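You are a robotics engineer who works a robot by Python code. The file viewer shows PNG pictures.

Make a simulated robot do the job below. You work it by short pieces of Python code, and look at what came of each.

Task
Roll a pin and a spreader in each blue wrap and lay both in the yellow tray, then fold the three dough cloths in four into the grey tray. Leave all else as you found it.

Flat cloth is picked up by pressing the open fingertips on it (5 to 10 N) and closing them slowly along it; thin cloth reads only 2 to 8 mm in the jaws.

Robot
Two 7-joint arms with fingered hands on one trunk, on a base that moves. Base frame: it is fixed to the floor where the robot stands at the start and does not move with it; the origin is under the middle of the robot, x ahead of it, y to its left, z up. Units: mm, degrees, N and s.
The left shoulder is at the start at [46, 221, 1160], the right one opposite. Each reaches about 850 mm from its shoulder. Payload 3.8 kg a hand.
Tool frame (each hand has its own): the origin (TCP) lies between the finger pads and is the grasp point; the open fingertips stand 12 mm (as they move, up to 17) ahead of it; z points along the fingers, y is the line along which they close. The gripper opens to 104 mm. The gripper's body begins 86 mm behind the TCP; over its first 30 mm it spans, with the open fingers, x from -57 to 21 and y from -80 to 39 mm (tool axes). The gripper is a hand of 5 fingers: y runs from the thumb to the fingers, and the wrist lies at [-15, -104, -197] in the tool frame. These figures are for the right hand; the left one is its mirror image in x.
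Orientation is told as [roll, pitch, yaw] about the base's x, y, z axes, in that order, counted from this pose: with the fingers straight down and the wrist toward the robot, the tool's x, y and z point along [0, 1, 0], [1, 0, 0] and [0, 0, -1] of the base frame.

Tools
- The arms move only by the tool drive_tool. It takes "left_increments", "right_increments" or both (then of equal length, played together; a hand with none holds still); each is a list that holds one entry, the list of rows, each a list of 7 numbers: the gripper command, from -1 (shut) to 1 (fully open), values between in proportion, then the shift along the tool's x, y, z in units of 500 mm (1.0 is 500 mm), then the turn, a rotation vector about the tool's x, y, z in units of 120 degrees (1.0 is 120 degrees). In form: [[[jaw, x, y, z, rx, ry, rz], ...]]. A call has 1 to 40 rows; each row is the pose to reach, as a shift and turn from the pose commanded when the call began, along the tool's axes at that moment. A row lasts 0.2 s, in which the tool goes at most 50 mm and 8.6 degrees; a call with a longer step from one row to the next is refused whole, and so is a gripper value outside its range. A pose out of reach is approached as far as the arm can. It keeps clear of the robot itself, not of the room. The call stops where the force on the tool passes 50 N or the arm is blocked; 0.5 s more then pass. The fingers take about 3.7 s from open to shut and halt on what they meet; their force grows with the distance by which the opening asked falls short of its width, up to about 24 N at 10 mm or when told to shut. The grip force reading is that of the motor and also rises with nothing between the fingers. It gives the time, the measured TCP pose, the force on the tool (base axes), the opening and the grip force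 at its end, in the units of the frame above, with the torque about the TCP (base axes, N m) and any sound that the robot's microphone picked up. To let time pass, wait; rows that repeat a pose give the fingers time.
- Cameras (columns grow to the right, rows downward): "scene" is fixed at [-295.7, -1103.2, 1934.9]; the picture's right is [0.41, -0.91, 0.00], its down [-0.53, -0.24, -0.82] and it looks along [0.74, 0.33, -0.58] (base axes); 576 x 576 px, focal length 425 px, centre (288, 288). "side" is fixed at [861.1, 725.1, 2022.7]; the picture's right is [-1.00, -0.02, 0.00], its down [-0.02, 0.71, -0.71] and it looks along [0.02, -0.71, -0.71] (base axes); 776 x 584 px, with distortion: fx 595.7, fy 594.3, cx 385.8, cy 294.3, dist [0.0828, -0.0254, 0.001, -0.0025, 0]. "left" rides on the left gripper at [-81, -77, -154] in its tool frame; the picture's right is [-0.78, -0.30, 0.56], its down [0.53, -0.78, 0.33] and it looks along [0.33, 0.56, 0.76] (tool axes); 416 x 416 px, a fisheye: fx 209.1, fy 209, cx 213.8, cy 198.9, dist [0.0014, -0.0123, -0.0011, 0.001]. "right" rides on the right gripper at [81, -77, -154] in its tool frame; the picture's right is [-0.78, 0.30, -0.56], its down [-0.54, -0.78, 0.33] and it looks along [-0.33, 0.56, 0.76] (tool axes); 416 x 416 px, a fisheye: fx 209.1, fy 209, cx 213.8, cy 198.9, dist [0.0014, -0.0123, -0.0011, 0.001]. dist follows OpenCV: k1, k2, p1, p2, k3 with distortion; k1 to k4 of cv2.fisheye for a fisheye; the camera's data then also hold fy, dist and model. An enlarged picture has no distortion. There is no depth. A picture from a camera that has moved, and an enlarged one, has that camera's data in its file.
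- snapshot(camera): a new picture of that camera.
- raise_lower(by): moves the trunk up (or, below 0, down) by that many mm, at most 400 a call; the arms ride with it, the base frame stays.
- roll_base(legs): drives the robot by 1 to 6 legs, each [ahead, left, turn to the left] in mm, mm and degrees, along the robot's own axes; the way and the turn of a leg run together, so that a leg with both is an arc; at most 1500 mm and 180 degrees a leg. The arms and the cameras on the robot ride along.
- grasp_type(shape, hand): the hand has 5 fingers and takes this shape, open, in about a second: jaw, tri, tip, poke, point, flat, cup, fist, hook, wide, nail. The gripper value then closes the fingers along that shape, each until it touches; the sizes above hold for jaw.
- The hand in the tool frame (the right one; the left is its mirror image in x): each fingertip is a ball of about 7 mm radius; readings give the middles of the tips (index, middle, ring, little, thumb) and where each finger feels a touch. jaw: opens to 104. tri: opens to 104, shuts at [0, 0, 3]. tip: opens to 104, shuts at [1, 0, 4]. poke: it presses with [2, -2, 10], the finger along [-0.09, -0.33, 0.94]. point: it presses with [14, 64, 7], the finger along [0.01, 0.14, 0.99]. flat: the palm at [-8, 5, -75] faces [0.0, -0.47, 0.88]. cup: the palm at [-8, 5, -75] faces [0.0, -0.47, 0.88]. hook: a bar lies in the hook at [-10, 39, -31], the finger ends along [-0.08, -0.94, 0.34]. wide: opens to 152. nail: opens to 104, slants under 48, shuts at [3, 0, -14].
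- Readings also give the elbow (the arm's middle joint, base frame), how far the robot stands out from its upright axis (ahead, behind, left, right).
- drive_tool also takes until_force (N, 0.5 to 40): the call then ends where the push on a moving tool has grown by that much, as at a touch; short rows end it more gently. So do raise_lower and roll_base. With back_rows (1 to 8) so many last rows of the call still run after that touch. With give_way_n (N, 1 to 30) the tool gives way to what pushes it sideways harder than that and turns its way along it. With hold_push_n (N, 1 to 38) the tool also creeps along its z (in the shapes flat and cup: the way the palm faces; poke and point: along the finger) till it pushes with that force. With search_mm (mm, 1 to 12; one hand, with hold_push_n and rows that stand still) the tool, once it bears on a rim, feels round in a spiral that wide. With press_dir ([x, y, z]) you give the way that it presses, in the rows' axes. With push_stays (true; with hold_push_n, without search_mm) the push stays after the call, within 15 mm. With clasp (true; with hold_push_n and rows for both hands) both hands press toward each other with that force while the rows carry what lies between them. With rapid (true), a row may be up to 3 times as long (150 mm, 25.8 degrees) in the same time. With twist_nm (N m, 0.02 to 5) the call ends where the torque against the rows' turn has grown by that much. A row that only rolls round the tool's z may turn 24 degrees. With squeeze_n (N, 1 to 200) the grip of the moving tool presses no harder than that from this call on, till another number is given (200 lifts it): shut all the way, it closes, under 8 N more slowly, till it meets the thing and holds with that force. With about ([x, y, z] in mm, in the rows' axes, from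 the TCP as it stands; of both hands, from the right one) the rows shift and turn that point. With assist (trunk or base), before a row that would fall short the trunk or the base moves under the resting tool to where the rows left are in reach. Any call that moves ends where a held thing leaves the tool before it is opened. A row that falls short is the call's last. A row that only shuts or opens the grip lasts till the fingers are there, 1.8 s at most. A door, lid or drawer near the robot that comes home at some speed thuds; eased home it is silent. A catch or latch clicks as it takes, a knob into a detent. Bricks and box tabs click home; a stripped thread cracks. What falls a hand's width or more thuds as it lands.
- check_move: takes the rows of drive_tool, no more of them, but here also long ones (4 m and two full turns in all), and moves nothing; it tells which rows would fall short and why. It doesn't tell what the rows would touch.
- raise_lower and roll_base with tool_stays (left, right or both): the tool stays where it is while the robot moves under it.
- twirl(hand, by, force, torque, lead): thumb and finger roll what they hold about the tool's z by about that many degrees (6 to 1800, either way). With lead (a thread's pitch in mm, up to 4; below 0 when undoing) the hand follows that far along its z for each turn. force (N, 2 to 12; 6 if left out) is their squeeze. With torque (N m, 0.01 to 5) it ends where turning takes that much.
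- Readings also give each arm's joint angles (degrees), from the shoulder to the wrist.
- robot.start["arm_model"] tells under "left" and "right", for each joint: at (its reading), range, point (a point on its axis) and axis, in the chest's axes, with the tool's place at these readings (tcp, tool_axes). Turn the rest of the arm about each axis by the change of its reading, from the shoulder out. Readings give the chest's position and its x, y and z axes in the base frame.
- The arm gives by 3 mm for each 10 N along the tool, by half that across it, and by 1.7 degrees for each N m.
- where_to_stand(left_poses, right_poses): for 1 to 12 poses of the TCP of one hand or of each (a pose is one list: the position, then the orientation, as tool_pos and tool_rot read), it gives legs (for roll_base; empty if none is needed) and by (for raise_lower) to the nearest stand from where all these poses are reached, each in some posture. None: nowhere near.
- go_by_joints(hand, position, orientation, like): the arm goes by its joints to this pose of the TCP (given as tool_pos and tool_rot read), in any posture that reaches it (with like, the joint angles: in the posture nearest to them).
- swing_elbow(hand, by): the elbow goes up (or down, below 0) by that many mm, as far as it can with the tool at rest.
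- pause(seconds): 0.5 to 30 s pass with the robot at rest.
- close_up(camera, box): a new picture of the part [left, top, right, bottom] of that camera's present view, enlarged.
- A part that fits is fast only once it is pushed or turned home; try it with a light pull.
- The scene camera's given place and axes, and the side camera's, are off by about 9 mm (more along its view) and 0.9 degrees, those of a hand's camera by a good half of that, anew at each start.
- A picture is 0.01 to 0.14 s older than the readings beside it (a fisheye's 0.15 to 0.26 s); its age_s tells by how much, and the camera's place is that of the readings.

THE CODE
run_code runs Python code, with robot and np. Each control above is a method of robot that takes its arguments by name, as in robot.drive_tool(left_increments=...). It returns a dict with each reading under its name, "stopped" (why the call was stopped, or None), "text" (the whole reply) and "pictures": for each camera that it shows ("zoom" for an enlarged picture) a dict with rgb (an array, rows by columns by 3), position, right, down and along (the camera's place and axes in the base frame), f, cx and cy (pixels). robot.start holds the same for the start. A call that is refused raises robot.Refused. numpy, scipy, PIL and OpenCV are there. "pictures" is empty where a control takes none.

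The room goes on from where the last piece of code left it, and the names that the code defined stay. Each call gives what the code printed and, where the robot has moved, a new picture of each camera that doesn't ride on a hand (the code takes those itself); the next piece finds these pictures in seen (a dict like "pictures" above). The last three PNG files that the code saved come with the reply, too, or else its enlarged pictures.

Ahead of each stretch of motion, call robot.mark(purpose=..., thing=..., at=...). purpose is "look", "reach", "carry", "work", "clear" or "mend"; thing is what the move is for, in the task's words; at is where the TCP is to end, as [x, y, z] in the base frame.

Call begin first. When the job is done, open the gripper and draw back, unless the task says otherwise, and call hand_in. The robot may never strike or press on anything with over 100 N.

Request:
begin()

```text
The code runs in /workdir/runs/start0.
time_s: 0.0
left_tool_pos: [467.3, 159.8, 971.5]
left_tool_rot: [-0.3, -0.3, -0.2]
left_wrist_force: [0.0, 0.0, 0.0]
left_ft_torque: [0.0, 0.0, 0.0]
left_width: 103.6
left_finger_force: 0.0
left_shape: jaw
left_fingertips: [[-5.4, 58.6, 3.1], [11.6, 59.2, 3.9], [28.1, 59.1, 0.4], [42.9, 56.9, -19.2], [-0.3, -59.1, 1.4]]
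left_joint angles: [49.2, 47.4, -36.9, 129.7, 40.1, -97.8, 52.3]
left_elbow: [205.1, 424.1, 1018.7]
right_tool_pos: [393.5, -551.4, 1078.1]
right_tool_rot: [0.2, -0.3, 0.0]
right_wrist_force: [0.0, 0.0, 0.0]
right_ft_torque: [0.0, 0.0, 0.0]
right_width: 103.6
right_finger_force: 0.0
right_shape: jaw
right_fingertips: [[6.0, 58.0, 3.4], [-11.1, 59.2, 3.7], [-28.0, 59.1, -0.3], [-43.3, 56.4, -19.0], [-0.3, -59.1, 1.6]]
right_joint angles: [0.1, 65.1, 50.8, 102.0, 73.6, -96.9, -7.5]
right_elbow: [52.1, -496.0, 1056.0]
trunk travel left (down, up): [-237.0, 219.0]
robot x, y, heading: [-3.5, 3.9, 0.1]
stands out: [540.0, 320.0, 500.0, 610.0]
chest position: [7.1, -0.1, 1165.2]
chest axes: [[0.9919, 0.0, -0.1269], [0.0, 1.0, 0.0001], [0.1269, -0.0001, 0.9919]]
at 0 s; pictures: scene, side
```

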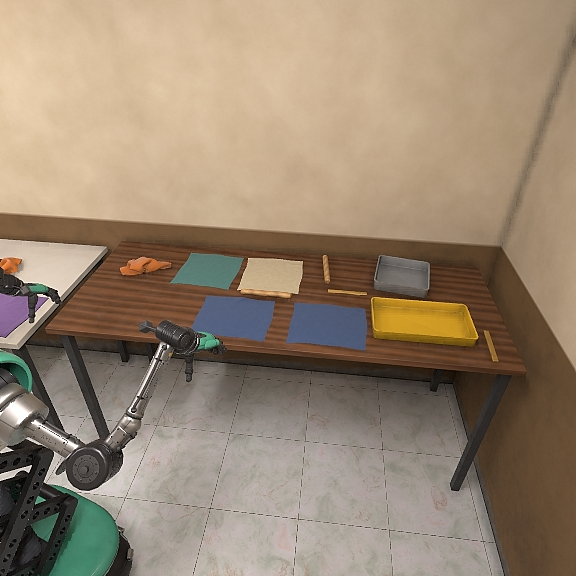

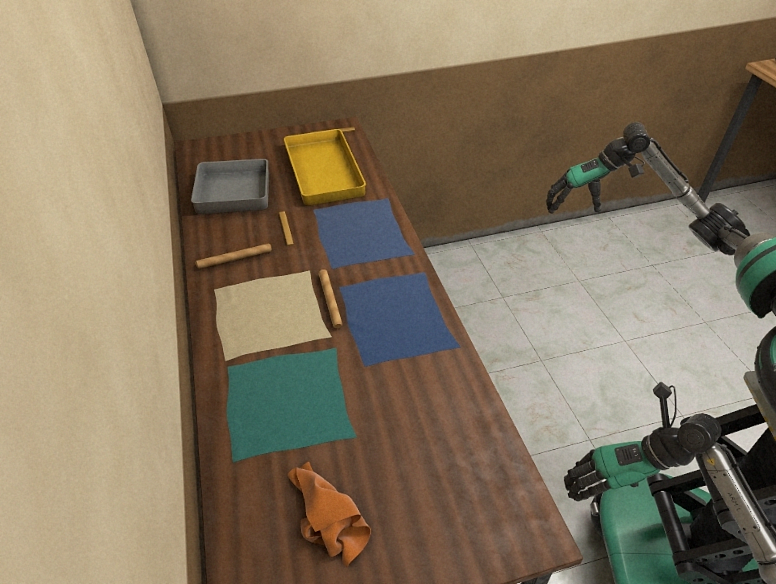

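```python
import numpy as np, cv2, os
from PIL import Image
print(os.getcwd())
print(robot.start.keys())
for k,v in robot.start['pictures'].items():
    print(k,{a:(b if a!='rgb' else b.shape) for a,b in v.items()})
print(robot.start['arm_model'])
def save(p,name):
    Image.fromarray(p['rgb'] if isinstance(p,dict) else p).save(name)
r=robot.close_up(camera='scene',box=[0,150,290,440]); save(r['pictures']['zoom'],'a.png'); print({a:(b if a!='rgb' else b.shape) for a,b in r['pictures']['zoom'].items()})
r=robot.close_up(camera='scene',box=[280,180,540,440]); save(r['pictures']['zoom'],'b.png')
r=robot.close_up(camera='side',box=[150,100,480,400]); save(r['pictures']['zoom'],'c.png')
```

```text
/workdir/runs/start0
dict_keys(['stopped', 'text', 'time_s', 'left_tool_pos', 'left_tool_rot', 'left_wrist_force', 'left_ft_torque', 'left_width', 'left_finger_force', 'left_shape', 'left_fingertips', 'left_joint angles', 'left_elbow', 'right_tool_pos', 'right_tool_rot', 'right_wrist_force', 'right_ft_torque', 'right_width', 'right_finger_force', 'right_shape', 'right_fingertips', 'right_joint angles', 'right_elbow', 'trunk travel left (down, up)', 'robot x, y, heading', 'stands out', 'chest position', 'chest axes', 'pictures', 'arm_model'])
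scene {'position': array([ -295.7, -1103.2,  1934.9]), 'right': array([ 0.4101, -0.912 ,  0.    ]), 'down': array([-0.5273, -0.2371, -0.8159]), 'along': array([ 0.7441,  0.3346, -0.5782]), 'f': 425.1, 'cx': 288.0, 'cy': 288.0, 'age_s': 0.1, 'rgb': (576, 576, 3)}
right {'position': array([ 316.1, -470.6, 1231.6]), 'right': array([ 0.2939, -0.7769,  0.5567]), 'down': array([-0.7752, -0.5345, -0.3366]), 'along': array([ 0.5592, -0.3326, -0.7594]), 'f': 209.1, 'cx': 213.8, 'cy': 198.9, 'fy': 209.0, 'dist': array([ 0.0014, -0.0123, -0.0011,  0.001 ]), 'model': 'fisheye', 'age_s': 0.205, 'rgb': (416, 416, 3)}
left {'position': array([ 388.6,   79.1, 1126.3]), 'right': array([-0.2965, -0.7781, -0.5537]), 'down': array([-0.7734,  0.5357, -0.3389]), 'along': array([ 0.5603,  0.3278, -0.7607]), 'f': 209.1, 'cx': 213.8, 'cy': 198.9, 'fy': 209.0, 'dist': array([ 0.0014, -0.0123, -0.0011,  0.001 ]), 'model': 'fisheye', 'age_s': 0.224, 'rgb': (416, 416, 3)}
side {'position': array([ 861.1,  725.1, 2022.7]), 'right': array([-0.9997, -0.0227,  0.    ]), 'down': array([-0.016 ,  0.7062, -0.7079]), 'along': array([ 0.016 , -0.7077, -0.7063]), 'f': 595.7, 'cx': 385.8, 'cy': 294.3, 'fy': 594.3, 'dist': array([ 0.0828, -0.0254,  0.001 , -0.0025,  0.    ]), 'model': 'radial', 'age_s': 0.042, 'rgb': (584, 776, 3)}
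{'left': {'at': [49.18, 47.41, -36.94, 129.67, 40.09, -97.83, 52.3], 'range': [[-66.0, 170.0], [-23.0, 147.0], [-147.0, 147.0], [2.0, 144.0], [-164.0, 164.0], [-115.0, 115.0], [-172.0, 172.0]], 'point': [[39.8, 152.2, 0.2], [39.8, 221.2, 0.2], [84.6, 285.7, -38.5], [214.7, 424.1, -119.6], [277.5, 351.0, -68.6], [351.7, 176.4, 48.6], [390.3, 176.1, 9.5]], 'axis': [[0.0, -1.0, 0.0001], [0.6536, 0.0, 0.7569], [-0.5122, -0.7362, 0.4424], [0.0526, -0.541, -0.8394], [-0.3329, 0.783, -0.5255], [-0.5661, -0.6116, -0.5527], [-0.7018, 0.0058, 0.7124]], 'slides': [False, False, False, False, False, False, False], 'tcp': [481.2, 160.1, -133.1], 'tool_axes': [[0.004, 1.0, -0.0042], [0.9913, -0.0034, 0.1318], [0.1318, -0.0047, -0.9913]]}, 'right': {'at': [0.11, 65.09, 50.82, 101.97, 73.65, -96.94, -7.53], 'range': [[-66.0, 170.0], [-23.0, 147.0], [-147.0, 147.0], [2.0, 144.0], [-164.0, 164.0], [-115.0, 115.0], [-172.0, 172.0]], 'point': [[39.8, -152.0, 0.2], [39.8, -221.0, 0.3], [39.8, -300.5, -36.6], [58.7, -495.5, -101.9], [127.2, -537.6, -28.3], [264.7, -566.8, 144.9], [303.3, -566.7, 105.7]], 'axis': [[0.0, -1.0, 0.0001], [-1.0, 0.0, -0.0021], [0.0009, -0.907, -0.4212], [-0.7763, -0.2661, 0.5714], [0.6165, -0.1313, 0.7763], [-0.0924, -0.9912, -0.0943], [0.7018, 0.0024, -0.7124]], 'slides': [False, False, False, False, False, False, False], 'tcp': [394.2, -551.3, -36.9], 'tool_axes': [[-0.001, 1.0, 0.0024], [0.9913, 0.0006, 0.1317], [0.1317, 0.0025, -0.9913]]}}
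{'position': array([ -295.7, -1103.2,  1934.9]), 'right': array([ 0.4101, -0.912 ,  0.    ]), 'down': array([-0.5273, -0.2371, -0.8159]), 'along': array([ 0.7441,  0.3346, -0.5782]), 'f': 844.3, 'cx': 572.0, 'cy': 274.1, 'age_s': 0.1, 'rgb': (576, 576, 3)}
at 0 s; pictures: a.png, b.png, c.png
```

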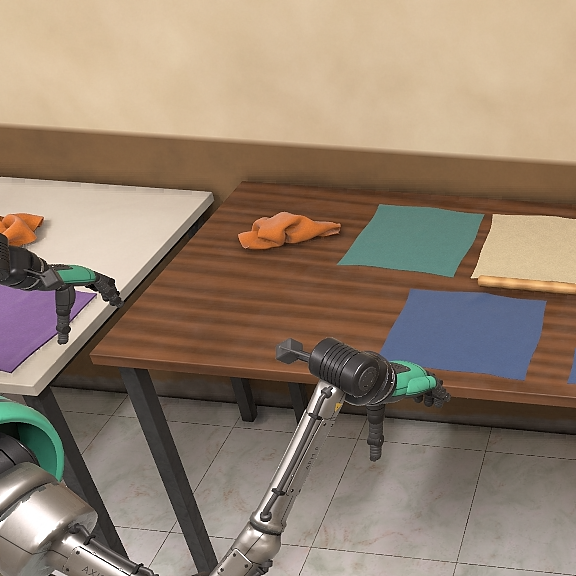

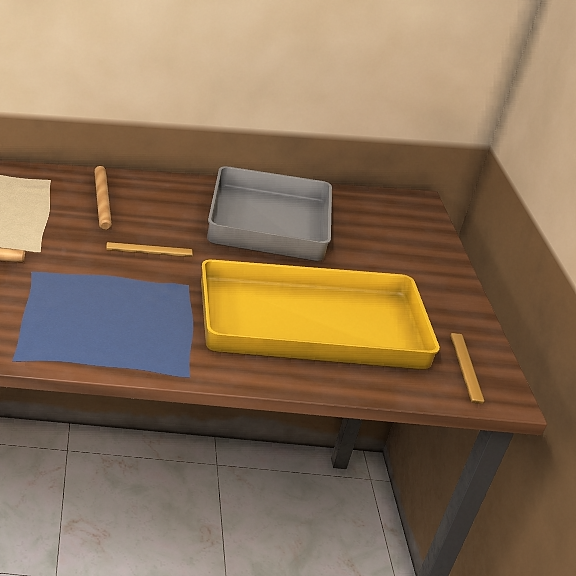

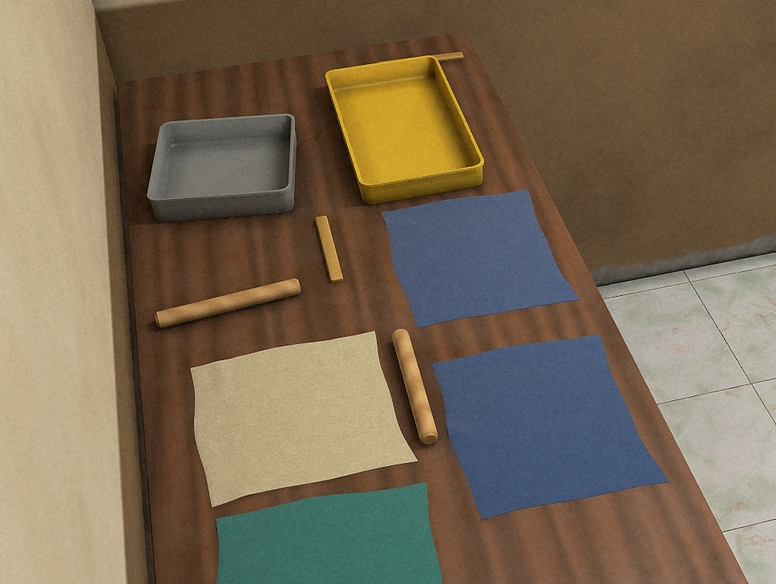

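```python
r=robot.snapshot(camera='left'); L0=r['pictures']['left']; 
r=robot.snapshot(camera='right'); R0=r['pictures']['right']; 
Image.fromarray(np.hstack([L0['rgb'],R0['rgb']])).resize((1664,832),Image.LANCZOS).save('a.png')
r=robot.close_up(camera='scene',box=[0,225,130,355]); save(r['pictures']['zoom'],'b.png')
r=robot.close_up(camera='side',box=[250,440,410,580]); save(r['pictures']['zoom'],'c.png')
```

```text
at 0 s; pictures: a.png, b.png, c.png
```

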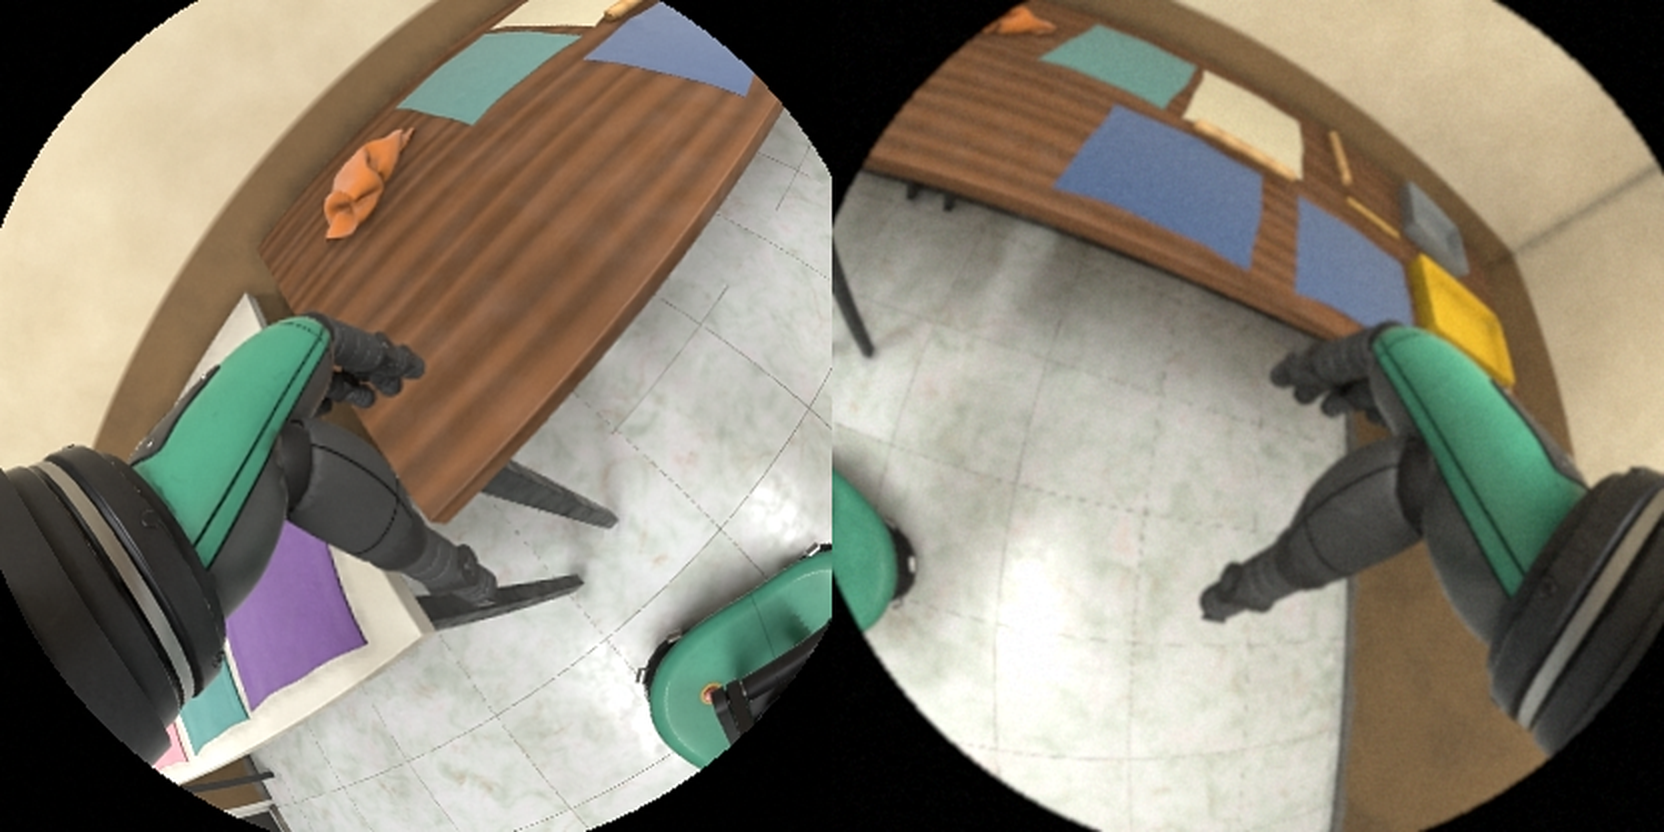

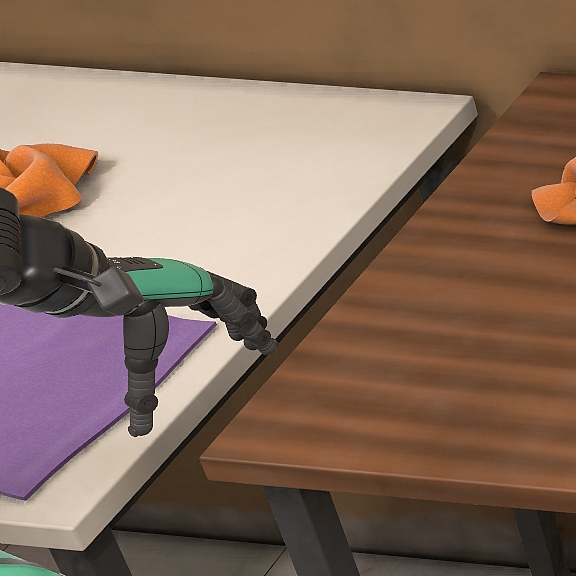

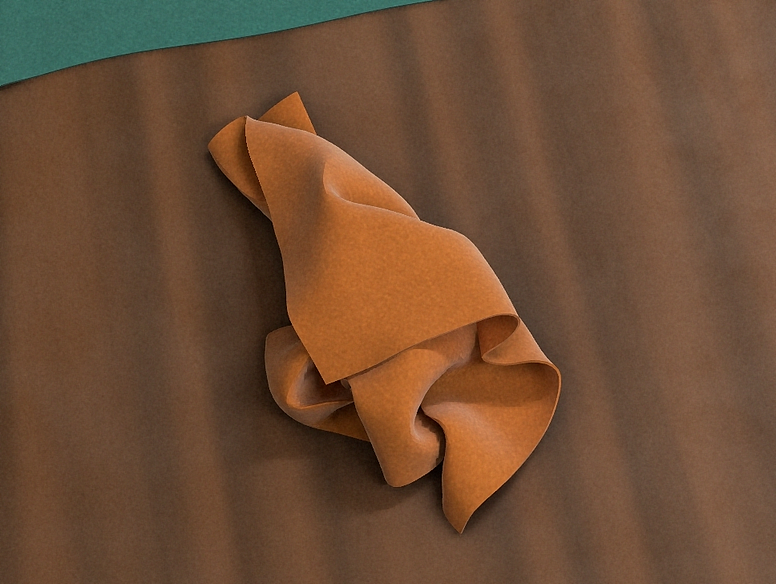

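```python
from scipy.spatial.transform import Rotation as Rot
from scipy.optimize import least_squares
np.set_printoptions(precision=1,suppress=True,linewidth=160)
def Kof(p): return np.array([[p['f'],0,p['cx']],[0,p.get('fy',p['f']),p['cy']],[0,0,1.]])
def Rcam(p): return np.array([p['right'],p['down'],p['along']],float)  # world->cam
def rays(p,uv):
    uv=np.array(uv,float).reshape(-1,1,2)
    K=Kof(p); m=p.get('model')
    if m=='fisheye':
        d=np.array(p['dist'],float)
        x=(uv[:,0,0]-K[0,2])/K[0,0]; y=(uv[:,0,1]-K[1,2])/K[1,1]
        td=np.hypot(x,y); t=td.copy()
        for _ in range(20): t=td/(1+d[0]*t**2+d[1]*t**4+d[2]*t**6+d[3]*t**8)
        v=np.stack([np.sin(t)*x/np.maximum(td,1e-9),np.sin(t)*y/np.maximum(td,1e-9),np.cos(t)],1)
    else:
        d=np.array(p['dist'],float) if m=='radial' else np.zeros(5)
        n=cv2.undistortPoints(uv,K,d).reshape(-1,2)
        v=np.c_[n,np.ones(len(n))]
    v=v@Rcam(p); return v/np.linalg.norm(v,axis=1,keepdims=True)
def proj(p,X):
    X=np.array(X,float).reshape(-1,3); c=(X-p['position'])@Rcam(p).T; K=Kof(p); m=p.get('model')
    if m=='fisheye':
        d=p['dist']; r=np.hypot(c[:,0],c[:,1]); t=np.arctan2(r,c[:,2]); td=t*(1+d[0]*t**2+d[1]*t**4+d[2]*t**6+d[3]*t**8)
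        x=td*c[:,0]/np.maximum(r,1e-9); y=td*c[:,1]/np.maximum(r,1e-9)
    else:
        x=c[:,0]/c[:,2]; y=c[:,1]/c[:,2]
        if m=='radial':
            k1,k2,p1,p2,k3=p['dist']; r2=x*x+y*y; s=1+k1*r2+k2*r2**2+k3*r2**3
            x,y=x*s+2*p1*x*y+p2*(r2+2*x*x), y*s+p1*(r2+2*y*y)+2*p2*x*y
    return np.c_[K[0,0]*x+K[0,2],K[1,1]*y+K[1,2]]
def onz(p,uv,z):
    v=rays(p,uv); t=(z-p['position'][2])/v[:,2]; return p['position']+v*t[:,None]
def tri(obs):
    A=np.zeros((3,3)); b=np.zeros(3); L=[]
    for p,uv in obs:
        v=rays(p,uv)[0]; M=np.eye(3)-np.outer(v,v); A+=M; b+=M@p['position']; L.append((M,p['position']))
    X=np.linalg.solve(A,b); return X,[round(float(np.linalg.norm(M@(X-c))),1) for M,c in L]
S0=robot.start['pictures']['scene']; D0=robot.start['pictures']['side']
pairs={'wrapA nl':((193,329),(459,347)),'wrapA fl':((206,295),(366,366)),'wrapA fr':((275,300),(339,287)),'wrapA nr':((266,340),(426,272)),
'wrapB nl':((286,343),(414,254)),'wrapB fl':((294,303),(329,268)),'wrapB fr':((366,309),(313,209)),'wrapB nr':((366,350),(388,198)),
'green nl':((170,283),(356,437)),'green fl':((191,253),(232,461)),'green fr':((244,257),(228,366)),'green nr':((228,289),(336,348)),
'beige nl':((236,290),(331,337)),'beige fl':((248,258),(226,360)),'beige fr':((303,261),(215,289)),'beige nr':((299,294),(311,271)),
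'tab nl':((45,329),(582,558)),'tab nr':((526,371),(360,118)),'tab fr':((477,267),(176,141))}
for k,(a,b) in pairs.items(): print(k,*tri([(S0,a),(D0,b)]))
```

```text
wrapA nl [ 695.3 -256.7  855.5] [2.2, 2.2]
wrapA fl [ 919.5 -180.4  855.3] [14.2, 14.2]
wrapA fr [1011.4 -463.3  851.2] [11.3, 11.3]
wrapA nr [ 768.2 -539.3  848. ] [7.1, 7.1]
wrapB nl [ 797.  -614.9  844. ] [14.2, 14.2]
wrapB fl [1042.9 -542.4  844.1] [17.5, 17.5]
wrapB fr [1124.6 -831.3  842.1] [12.6, 12.6]
wrapB nr [ 882.8 -899.   842.6] [11.7, 11.7]
green nl [931.6  17.5 854.1] [14.7, 14.7]
green fl [1190.2   83.1  857.5] [16.4, 16.4]
green fr [1259.1 -175.   856.8] [10.9, 10.9]
green nr [ 999.9 -240.1  851.6] [12.7, 12.7]
beige nl [1013.7 -275.1  850.2] [15.7, 15.7]
beige fl [1267.2 -194.3  853.3] [13.1, 13.1]
beige fr [1354.6 -448.7  849.8] [10.7, 10.7]
beige nr [1099.6 -535.7  844.8] [9.8, 9.8]
tab nl [479.6 262.2 848.8] [20.4, 20.4]
tab nr [ 1007.6 -1437.6   839.6] [7.0, 7.0]
tab fr [ 1670.8 -1229.2   839.1] [13.5, 13.5]
at 0 s; pictures: none, as the robot has not moved
```

```python
R00=np.array([[0,1,0],[1,0,0],[0,0,-1.]])
def Rof(rpy): return Rot.from_euler('xyz',rpy,degrees=True).as_matrix()@R00
def rpyof(R): return Rot.from_matrix(R@R00.T).as_euler('xyz',degrees=True)
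def tips(st,h): return np.array(st[h+'_tool_pos'])+np.array(st[h+'_fingertips'])@Rof(st[h+'_tool_rot']).T
def zoom(cam,box): return robot.close_up(camera=cam,box=[int(b) for b in box])['pictures']['zoom']
st=robot.start
Z={}
ims=[]
for cam,P in (('scene',S0),('side',D0)):
    row=[]
    for h in ('left','right'):
        T=tips(st,h); uv=proj(P,T); c=uv[[0,4]].mean(0); w=48 if cam=='scene' else 64; hh=48
        c[0]=max(c[0],w)
        z=zoom(cam,[c[0]-w,c[1]-hh,c[0]+w,c[1]+hh]); Z[cam,h]=z
        im=z['rgb'].copy()
        for i,q in enumerate(proj(z,T)):
            cv2.circle(im,(int(q[0]),int(q[1])),3,(255,0,0),-1); cv2.putText(im,str(i),(int(q[0])+4,int(q[1])),0,0.5,(255,255,0),1)
        print(cam,h,proj(z,T).tolist(),z['f'],z['cx'],z['cy'],z['rgb'].shape)
        row.append(im)
    Image.fromarray(np.hstack(row)).save(cam+'_t.png')
```

```text
scene left [[375.54509466010586, 235.30253420633989], [356.6737803885983, 229.0816509293834], [335.5201908467943, 218.2692950000615], [305.5755161679515, 189.39126097394475], [210.66144484807342, 342.0770135031012]] 2550.6 1674.0 144.0 (576, 576, 3)
scene right [[351.84321596473086, 210.64650620897896], [383.50423399240947, 219.65442380579128], [412.9469222835431, 223.85766817571243], [434.8012618523176, 208.15162172065322], [225.53030584174314, 377.0272950423671]] 2550.6 768.0 -150.0 (576, 576, 3)
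side left [[200.78187267943997, 283.1775201210371], [208.59851701485593, 335.16996621433054], [221.71918995373733, 380.15951387280006], [253.40345287896628, 396.3019679529791], [585.39745929856, 305.7815552176389]] 3657.5 -912.9 -831.2 (584, 776, 3)
side right [[257.94116980462354, 298.65502600768446], [248.06189532707015, 275.3582838347337], [243.3672088383463, 244.68429341828414], [252.0688361445474, 188.76186032234568], [528.9003702730909, 291.32913609437014]] 3630.0 -760.7 809.5 (584, 776, 3)
at 0 s; pictures: scene_t.png, side_t.png
```

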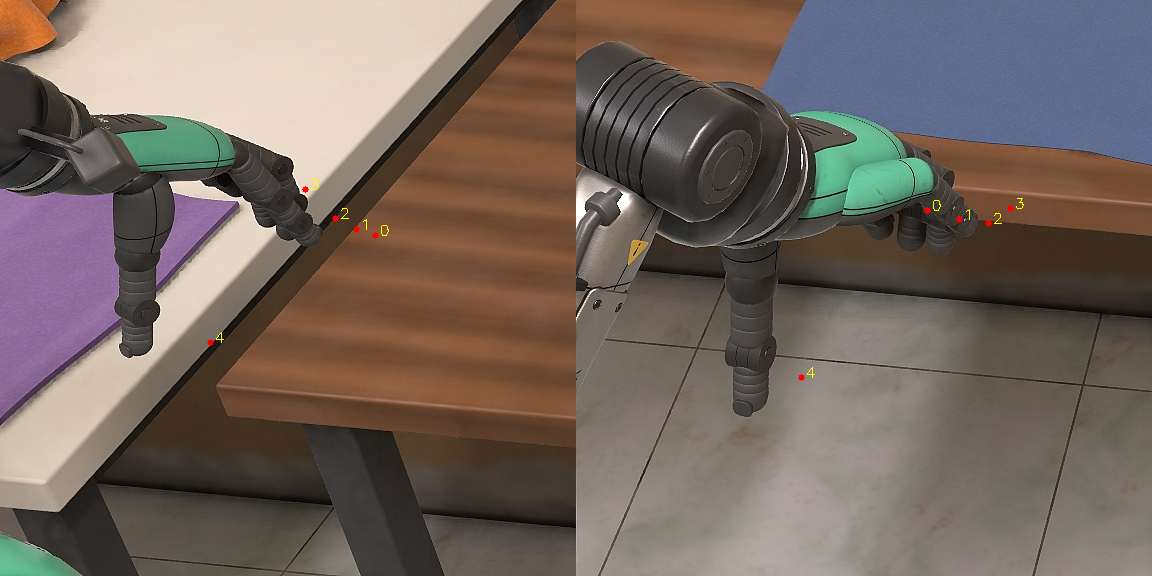

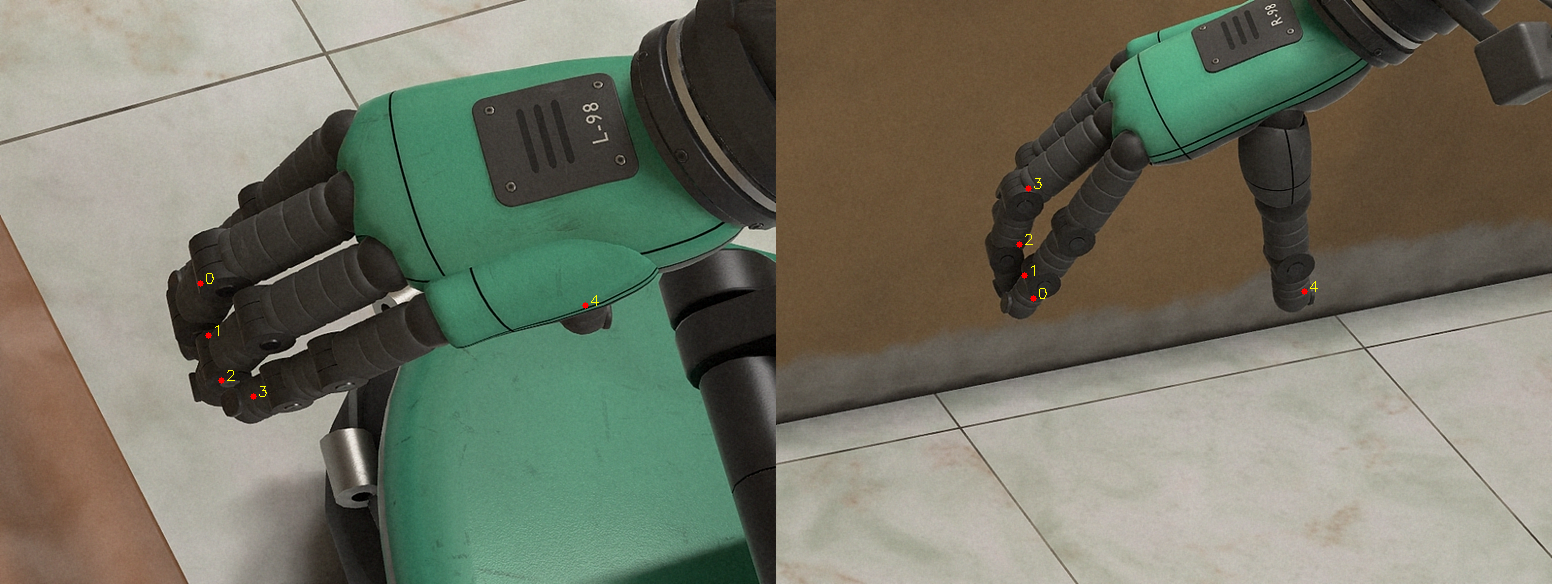

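```python
def montage(ims,cols):
    h=max(i.shape[0] for i in ims); w=max(i.shape[1] for i in ims); rows=(len(ims)+cols-1)//cols
    M=np.zeros((rows*h,cols*w,3),np.uint8)
    for k,i in enumerate(ims): M[(k//cols)*h:(k//cols)*h+i.shape[0],(k%cols)*w:(k%cols)*w+i.shape[1]]=i
    return M
CR={}
for ci,(cam,P) in enumerate((('scene',S0),('side',D0))):
    ims=[]
    for k,ab in pairs.items():
        u,v=ab[ci]; w=48 if cam=='scene' else 64; W,H=P['rgb'].shape[1],P['rgb'].shape[0]
        l=min(max(u-w,0),W-2*w); t=min(max(v-48,0),H-96)
        z=zoom(cam,[l,t,l+2*w,t+96]); q=proj(z,P['position']+1000*rays(P,[u,v]))[0]
        x0,y0=int(q[0])-50,int(q[1])-50
        pad=cv2.copyMakeBorder(z['rgb'],60,60,60,60,0)
        c=cv2.resize(pad[y0+60:y0+160,x0+60:x0+160],(300,300),interpolation=cv2.INTER_CUBIC)
        cv2.putText(c,k,(3,14),0,0.5,(255,255,0),1)
        CR[cam,k]=(z,x0,y0); ims.append(c)
    save(montage(ims,5),cam+'_t.png')
```

```text
at 0 s; pictures: scene_t.png, side_t.png
```

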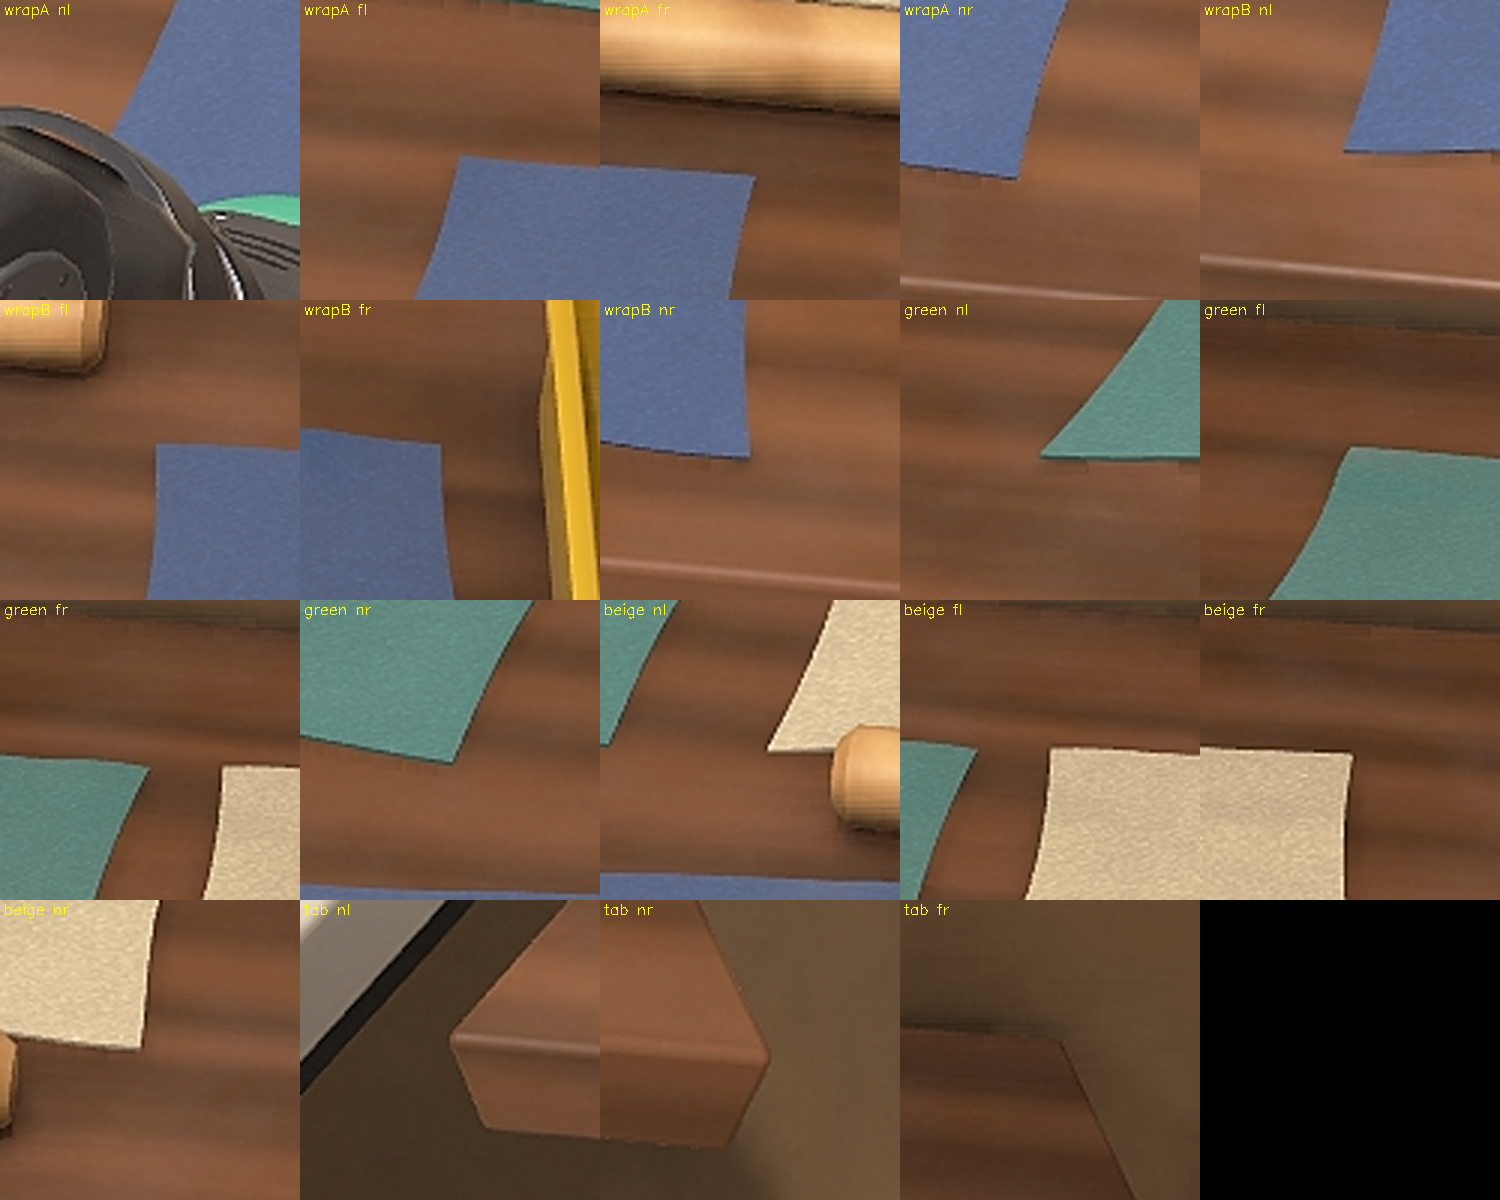

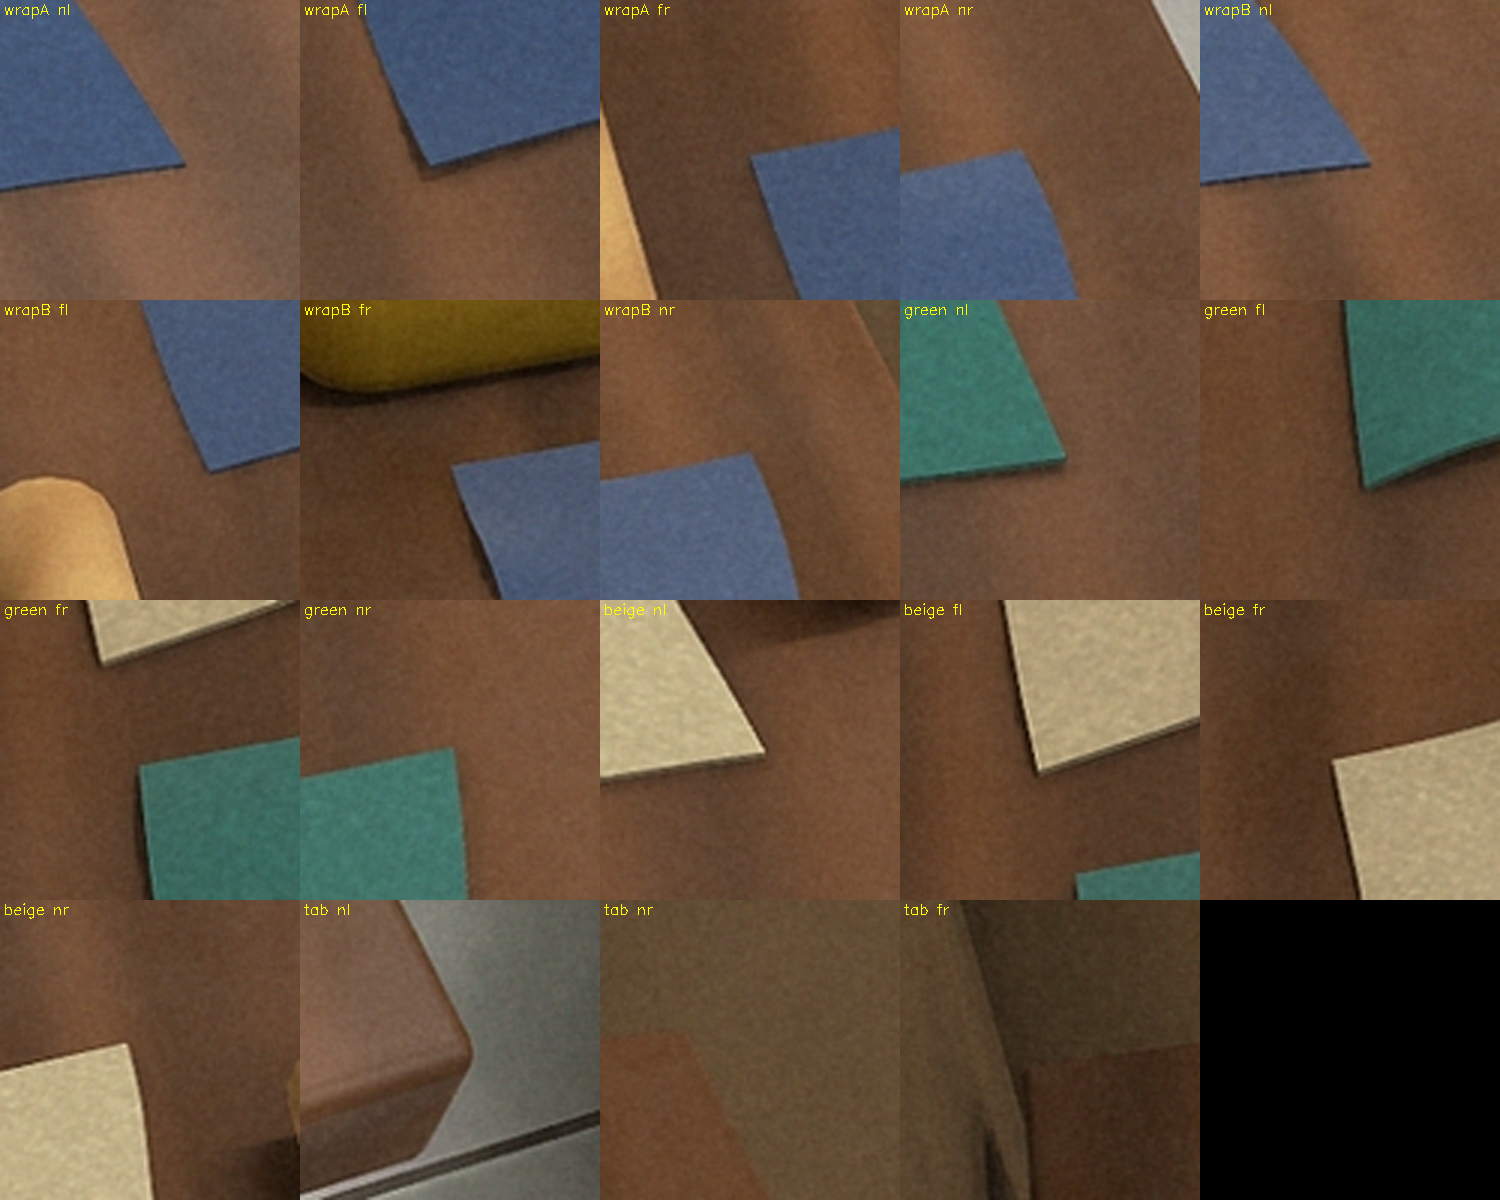

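```python
keys=list(pairs.keys())
sc=[None,(460,157),(755,177),(1017,178),(1344,151),(157,444),(441,445),(749,457),(1041,455),(1351,447),(150,768),(453,761),(767,749),(1051,748),(1352,755),(140,1047),(452,1037),(768,1052),(1059,1041)]
sd=[(185,163),(430,165),(751,156),(1022,150),(1370,161),(209,470),(451,466),(752,453),(1065,456),(1365,486),(139,766),(454,747),(765,750),(1039,771),(1333,760),(127,1043),(470,1049),(686,1032),(1030,1069)]
OBS=[] # (cam, pic, uv, key)
for cam,L in (('scene',sc),('side',sd)):
    for i,(k,q) in enumerate(zip(keys,L)):
        if q is None: continue
        z,x0,y0=CR[cam,k]
        u=(q[0]-(i%5)*300+0.5)/3-0.5+x0; v=(q[1]-(i//5)*300+0.5)/3-0.5+y0
        OBS.append((cam,z,(u,v),k))
TL=tips(st,'left'); TR=tips(st,'right')
KN=[('scene',Z['scene','left'],(138,342),TL[4]),('scene',Z['scene','left'],(308,233),TL[0]),('scene',Z['scene','right'],(174,402),TR[4]),
    ('side',Z['side','left'],(585,312),TL[4]),('side',Z['side','left'],(249,400),TL[3]),('side',Z['side','right'],(515,292),TR[4]),('side',Z['side','right'],(244,300),TR[0])]
# hand camera observations (2x picture)
HO=[('left',L0,(397,107),'green fl'),('left',L0,(473,125),'green nl'),('left',L0,(581,37),'green nr'),('left',L0,(583,59),'wrapA fl'),('left',L0,(746,96),'wrapA nl'),('left',L0,(443,520),'tab nl'),
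    ('right',R0,(1054-832,188),'wrapA nl'),('right',R0,(1114-832,106),'wrapA fl'),('right',R0,(1251-832,270),'wrapA nr'),('right',R0,(1262-832,175),'wrapA fr'),('right',R0,(1295-832,291),'wrapB nl'),('right',R0,(1299-832,199),'wrapB fl'),('right',R0,(1040-832,59),'green nl'),('right',R0,(1163-832,108),'green nr')]
HO=[(c,p,((u+.5)/2-.5,(v+.5)/2-.5),k) for c,p,(u,v),k in HO]
def corr(p,x):
    q=dict(p); R=Rot.from_rotvec(np.radians(x[3:6])).as_matrix()
    q['position']=p['position']+x[:3]
    for a in ('right','down','along'): q[a]=R@p[a]
    return q
cams=['scene','side','left','right']
X0=np.array([tri([(S0,a),(D0,b)])[0][:2] for a,b in pairs.values()])
def res(x):
    C={c:x[6*i:6*i+6] for i,c in enumerate(cams)}; zt=x[24]; XY=x[25:].reshape(-1,2); r=[]
    for c,p,uv,k in OBS+HO:
        X=np.r_[XY[keys.index(k)],zt+(0 if k.startswith('tab') else 2)]
        s=(1.0 if c in('scene','side') else 0.8)*(2.5 if k.startswith('tab') else 1)
        r+=list((proj(corr(p,C[c]),X)[0]-uv)/s)
    for c,p,uv,X in KN: r+=list((proj(corr(p,C[c]),X)[0]-uv)/(6 if c=='scene' else 8))
    for c in cams:
        s=1 if c in('scene','side') else .55
        r+=list(C[c][:3]/(7*s))+list(C[c][3:]/(.7*s))
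    return np.array(r)
sol=least_squares(res,np.r_[np.zeros(24),850,X0.ravel()],loss='soft_l1')
x=sol.x; np.set_printoptions(precision=2)
print(x[:24].reshape(4,6),x[24]); print(sol.fun.round(1))
cov=np.linalg.inv(sol.jac.T@sol.jac); print(np.sqrt(np.diag(cov))[24:31])
PT={k:x[25+2*i:27+2*i] for i,k in enumerate(keys)}
for k in keys: print(k,PT[k])
CC={c:x[6*i:6*i+6] for i,c in enumerate(cams)}; ZT=x[24]
d=PT['tab nr']-PT['tab nl']; print(np.linalg.norm(d),np.degrees(np.arctan2(d[1],d[0]))+90); d=PT['tab fr']-PT['tab nr']; print(np.linalg.norm(d),np.degrees(np.arctan2(d[1],d[0])))
```

```text
[[ 8.55  6.23 -0.85 -0.87 -0.38 -0.7 ]
 [-5.48 -2.18  1.55 -0.05 -0.32 -0.21]
 [-1.59  6.74  1.65  0.3   0.15  0.11]
 [-1.76 -0.28 -0.36  0.07  0.15 -0.24]] 841.687189064535
[ 0.9  1.  -0.4 -0.7 -0.2 -0.4  0.1 -0.5 -0.  -0.4 -0.2 -0.6  0.2  0.7  0.1  0.2  0.  -0.2 -0.3 -0.2 -0.3  0.3  0.3  0.2 -0.1  0.2 -0.1 -0.2  0.3  0.4  0.
 -0.3 -0.1  0.7 -0.   0.1  0.1 -0.2  0.   0.8  0.1 -0.3  0.  -0.4  0.2  0.1  0.2 -0.4  0.2 -0.4 -0.3  0.5 -0.1  0.1  0.1 -0.1 -0.  -0.2 -0.2  0.2  0.   0.3
 -0.1 -0.   0.  -0.1 -0.1  0.4  0.1 -0.3 -0.5  0.2 -0.  -0.  -1.8  1.4  0.4 -0.2  1.5 -0.7  0.3  0.4 -0.4 -0.1 -2.8  0.3 -0.6 -0.6  1.1 -0.6 -0.4  0.5  0.5
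  0.5  0.1  0.4 -0.7 -2.2 -0.7  0.3  0.9  1.1 -0.1  0.4 -0.1  0.5 -0.6 -1.8 -0.4 -0.4  0.1  0.3  0.4 -0.   0.4  0.1  1.2  0.9 -0.1 -1.2 -0.5 -1.  -0.8 -0.3
  0.2 -0.1 -0.5 -0.3 -0.4  1.7  0.4  0.8  0.4  0.3 -0.5 -0.1 -0.1  0.2  0.4 -0.6]
[2.19 1.67 2.14 2.05 2.48 2.51 3.18]
wrapA nl [ 688.22 -270.69]
wrapA fl [ 932.44 -204.08]
wrapA fr [1018.28 -489.3 ]
wrapA nr [ 774.17 -556.76]
wrapB nl [ 800.12 -633.28]
wrapB fl [1044.21 -565.92]
wrapB fr [1130.28 -851.6 ]
wrapB nr [ 886.02 -919.26]
green nl [941.64  -4.07]
green fl [1206.33   60.66]
green fr [1274.19 -201.11]
green nr [1008.91 -265.47]
beige nl [1023.15 -302.01]
beige fl [1283.02 -219.08]
beige fr [1368.58 -475.44]
beige nr [1109.31 -557.96]
tab nl [492.62 246.98]
tab nr [ 1021.36 -1465.58]
tab fr [ 1685.25 -1260.42]
1792.3292157259946 17.157607312065394
694.8666386256356 17.17291734573191
at 0 s; pictures: none, as the robot has not moved
```

```python
TH=17.16; c_,s_=np.cos(np.radians(TH)),np.sin(np.radians(TH))
RT=np.array([[c_,-s_,0],[s_,c_,0],[0,0,1]]); OT=np.r_[PT['tab nl'],0]
def T2B(p): return np.asarray(p,float)@RT.T+OT     # table frame: u ahead from front edge, v left (negative to the right of left end), z as base
def B2T(p): return (np.asarray(p,float)-OT)@RT
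def fix(cam,p): return corr(p,CC[cam]) if cam in ('scene','side') else p
def czoom(cam,box): return fix(cam,zoom(cam,box))
BASEP={'scene':S0,'side':D0}
def ortho(cam,u0,u1,v0,v1,z=None,s=1.0,grid=50,pic=None):
    """picture: up=+u, left=+v; s px/mm"""
    z=ZT if z is None else z
    W=int((v1-v0)*s); H=int((u1-u0)*s)
    vv,uu=np.meshgrid(v1-np.arange(W)/s,u1-np.arange(H)/s)
    X=T2B(np.c_[uu.ravel(),vv.ravel(),np.full(uu.size,z)])
    out=np.zeros((H*W,3),np.uint8)
    def samp(p,X):
        q=proj(p,X).astype(np.float32); n=len(q); m=(-n)%1000; q=np.r_[q,np.zeros((m,2),np.float32)].reshape(-1,1000,2)
        return cv2.remap(p['rgb'],q[...,0],q[...,1],cv2.INTER_LINEAR).reshape(-1,3)[:n]
    if pic is not None: out=samp(pic,X)
    else:
        P=fix(cam,BASEP[cam]); q=proj(P,X); PW,PH=P['rgb'].shape[1],P['rgb'].shape[0]
        k=1 if s>1.1 else 2
        tw,th=((96*k,96*k) if cam=='scene' else (128*k,96*k)); sw,sh=tw-16,th-16
        ok=(q[:,0]>=0)&(q[:,0]<PW)&(q[:,1]>=0)&(q[:,1]<PH)
        m=q[ok].min(0); ix=((q[:,0]-m[0])//sw).astype(int); iy=((q[:,1]-m[1])//sh).astype(int)
        for a,b in set(zip(ix[ok],iy[ok])):
            sel=ok&(ix==a)&(iy==b); l=int(min(max(m[0]+a*sw-8,0),PW-tw)); t=int(min(max(m[1]+b*sh-8,0),PH-th))
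            out[sel]=samp(czoom(cam,[l,t,l+tw,t+th]),X[sel])
    im=out.reshape(H,W,3).copy()
    if grid:
        for u in np.arange(np.ceil(u0/grid)*grid,u1,grid):
            y=int(round((u1-u)*s)); cv2.putText(im,str(int(u)),(0,y+4),0,0.4,(255,255,255),1)
            for v in np.arange(np.ceil(v0/grid)*grid,v1,grid):
                xx=int(round((v1-v)*s)); cv2.drawMarker(im,(xx,y),(255,255,255),cv2.MARKER_CROSS,5,1)
        for i,v in enumerate(np.arange(np.ceil(v0/grid)*grid,v1,grid)):
            xx=int(round((v1-v)*s)); cv2.putText(im,str(int(v)),(xx-18,10+(12*(i%2) if grid*s<50 else 0)),0,0.4,(255,255,255),1)
    return im
save(ortho('scene',-50,750,-1850,50,s=1,grid=100),'a.png'); save(ortho('side',-50,750,-1850,50,s=1,grid=100),'b.png')
for k in keys: print(k,B2T(np.r_[PT[k],0])[:2].round(0))
print('robot',B2T([0,0,0]))
```

```text
wrapA nl [  34. -552.]
wrapA fl [ 287. -561.]
wrapA fr [ 285. -859.]
wrapA nr [  32. -851.]
wrapB nl [  34. -932.]
wrapB fl [ 287. -939.]
wrapB fr [  285. -1238.]
wrapB nr [   32. -1230.]
green nl [ 355. -372.]
green fl [ 627. -389.]
green fr [ 615. -659.]
green nr [ 342. -642.]
beige nl [ 345. -681.]
beige fl [ 618. -679.]
beige fr [ 624. -949.]
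beige nr [ 352. -951.]
tab nl [0. 0.]
tab nr [   -0. -1792.]
tab fr [  695. -1792.]
robot [-543.56  -90.65    0.  ]
at 0 s; pictures: a.png, b.png
```

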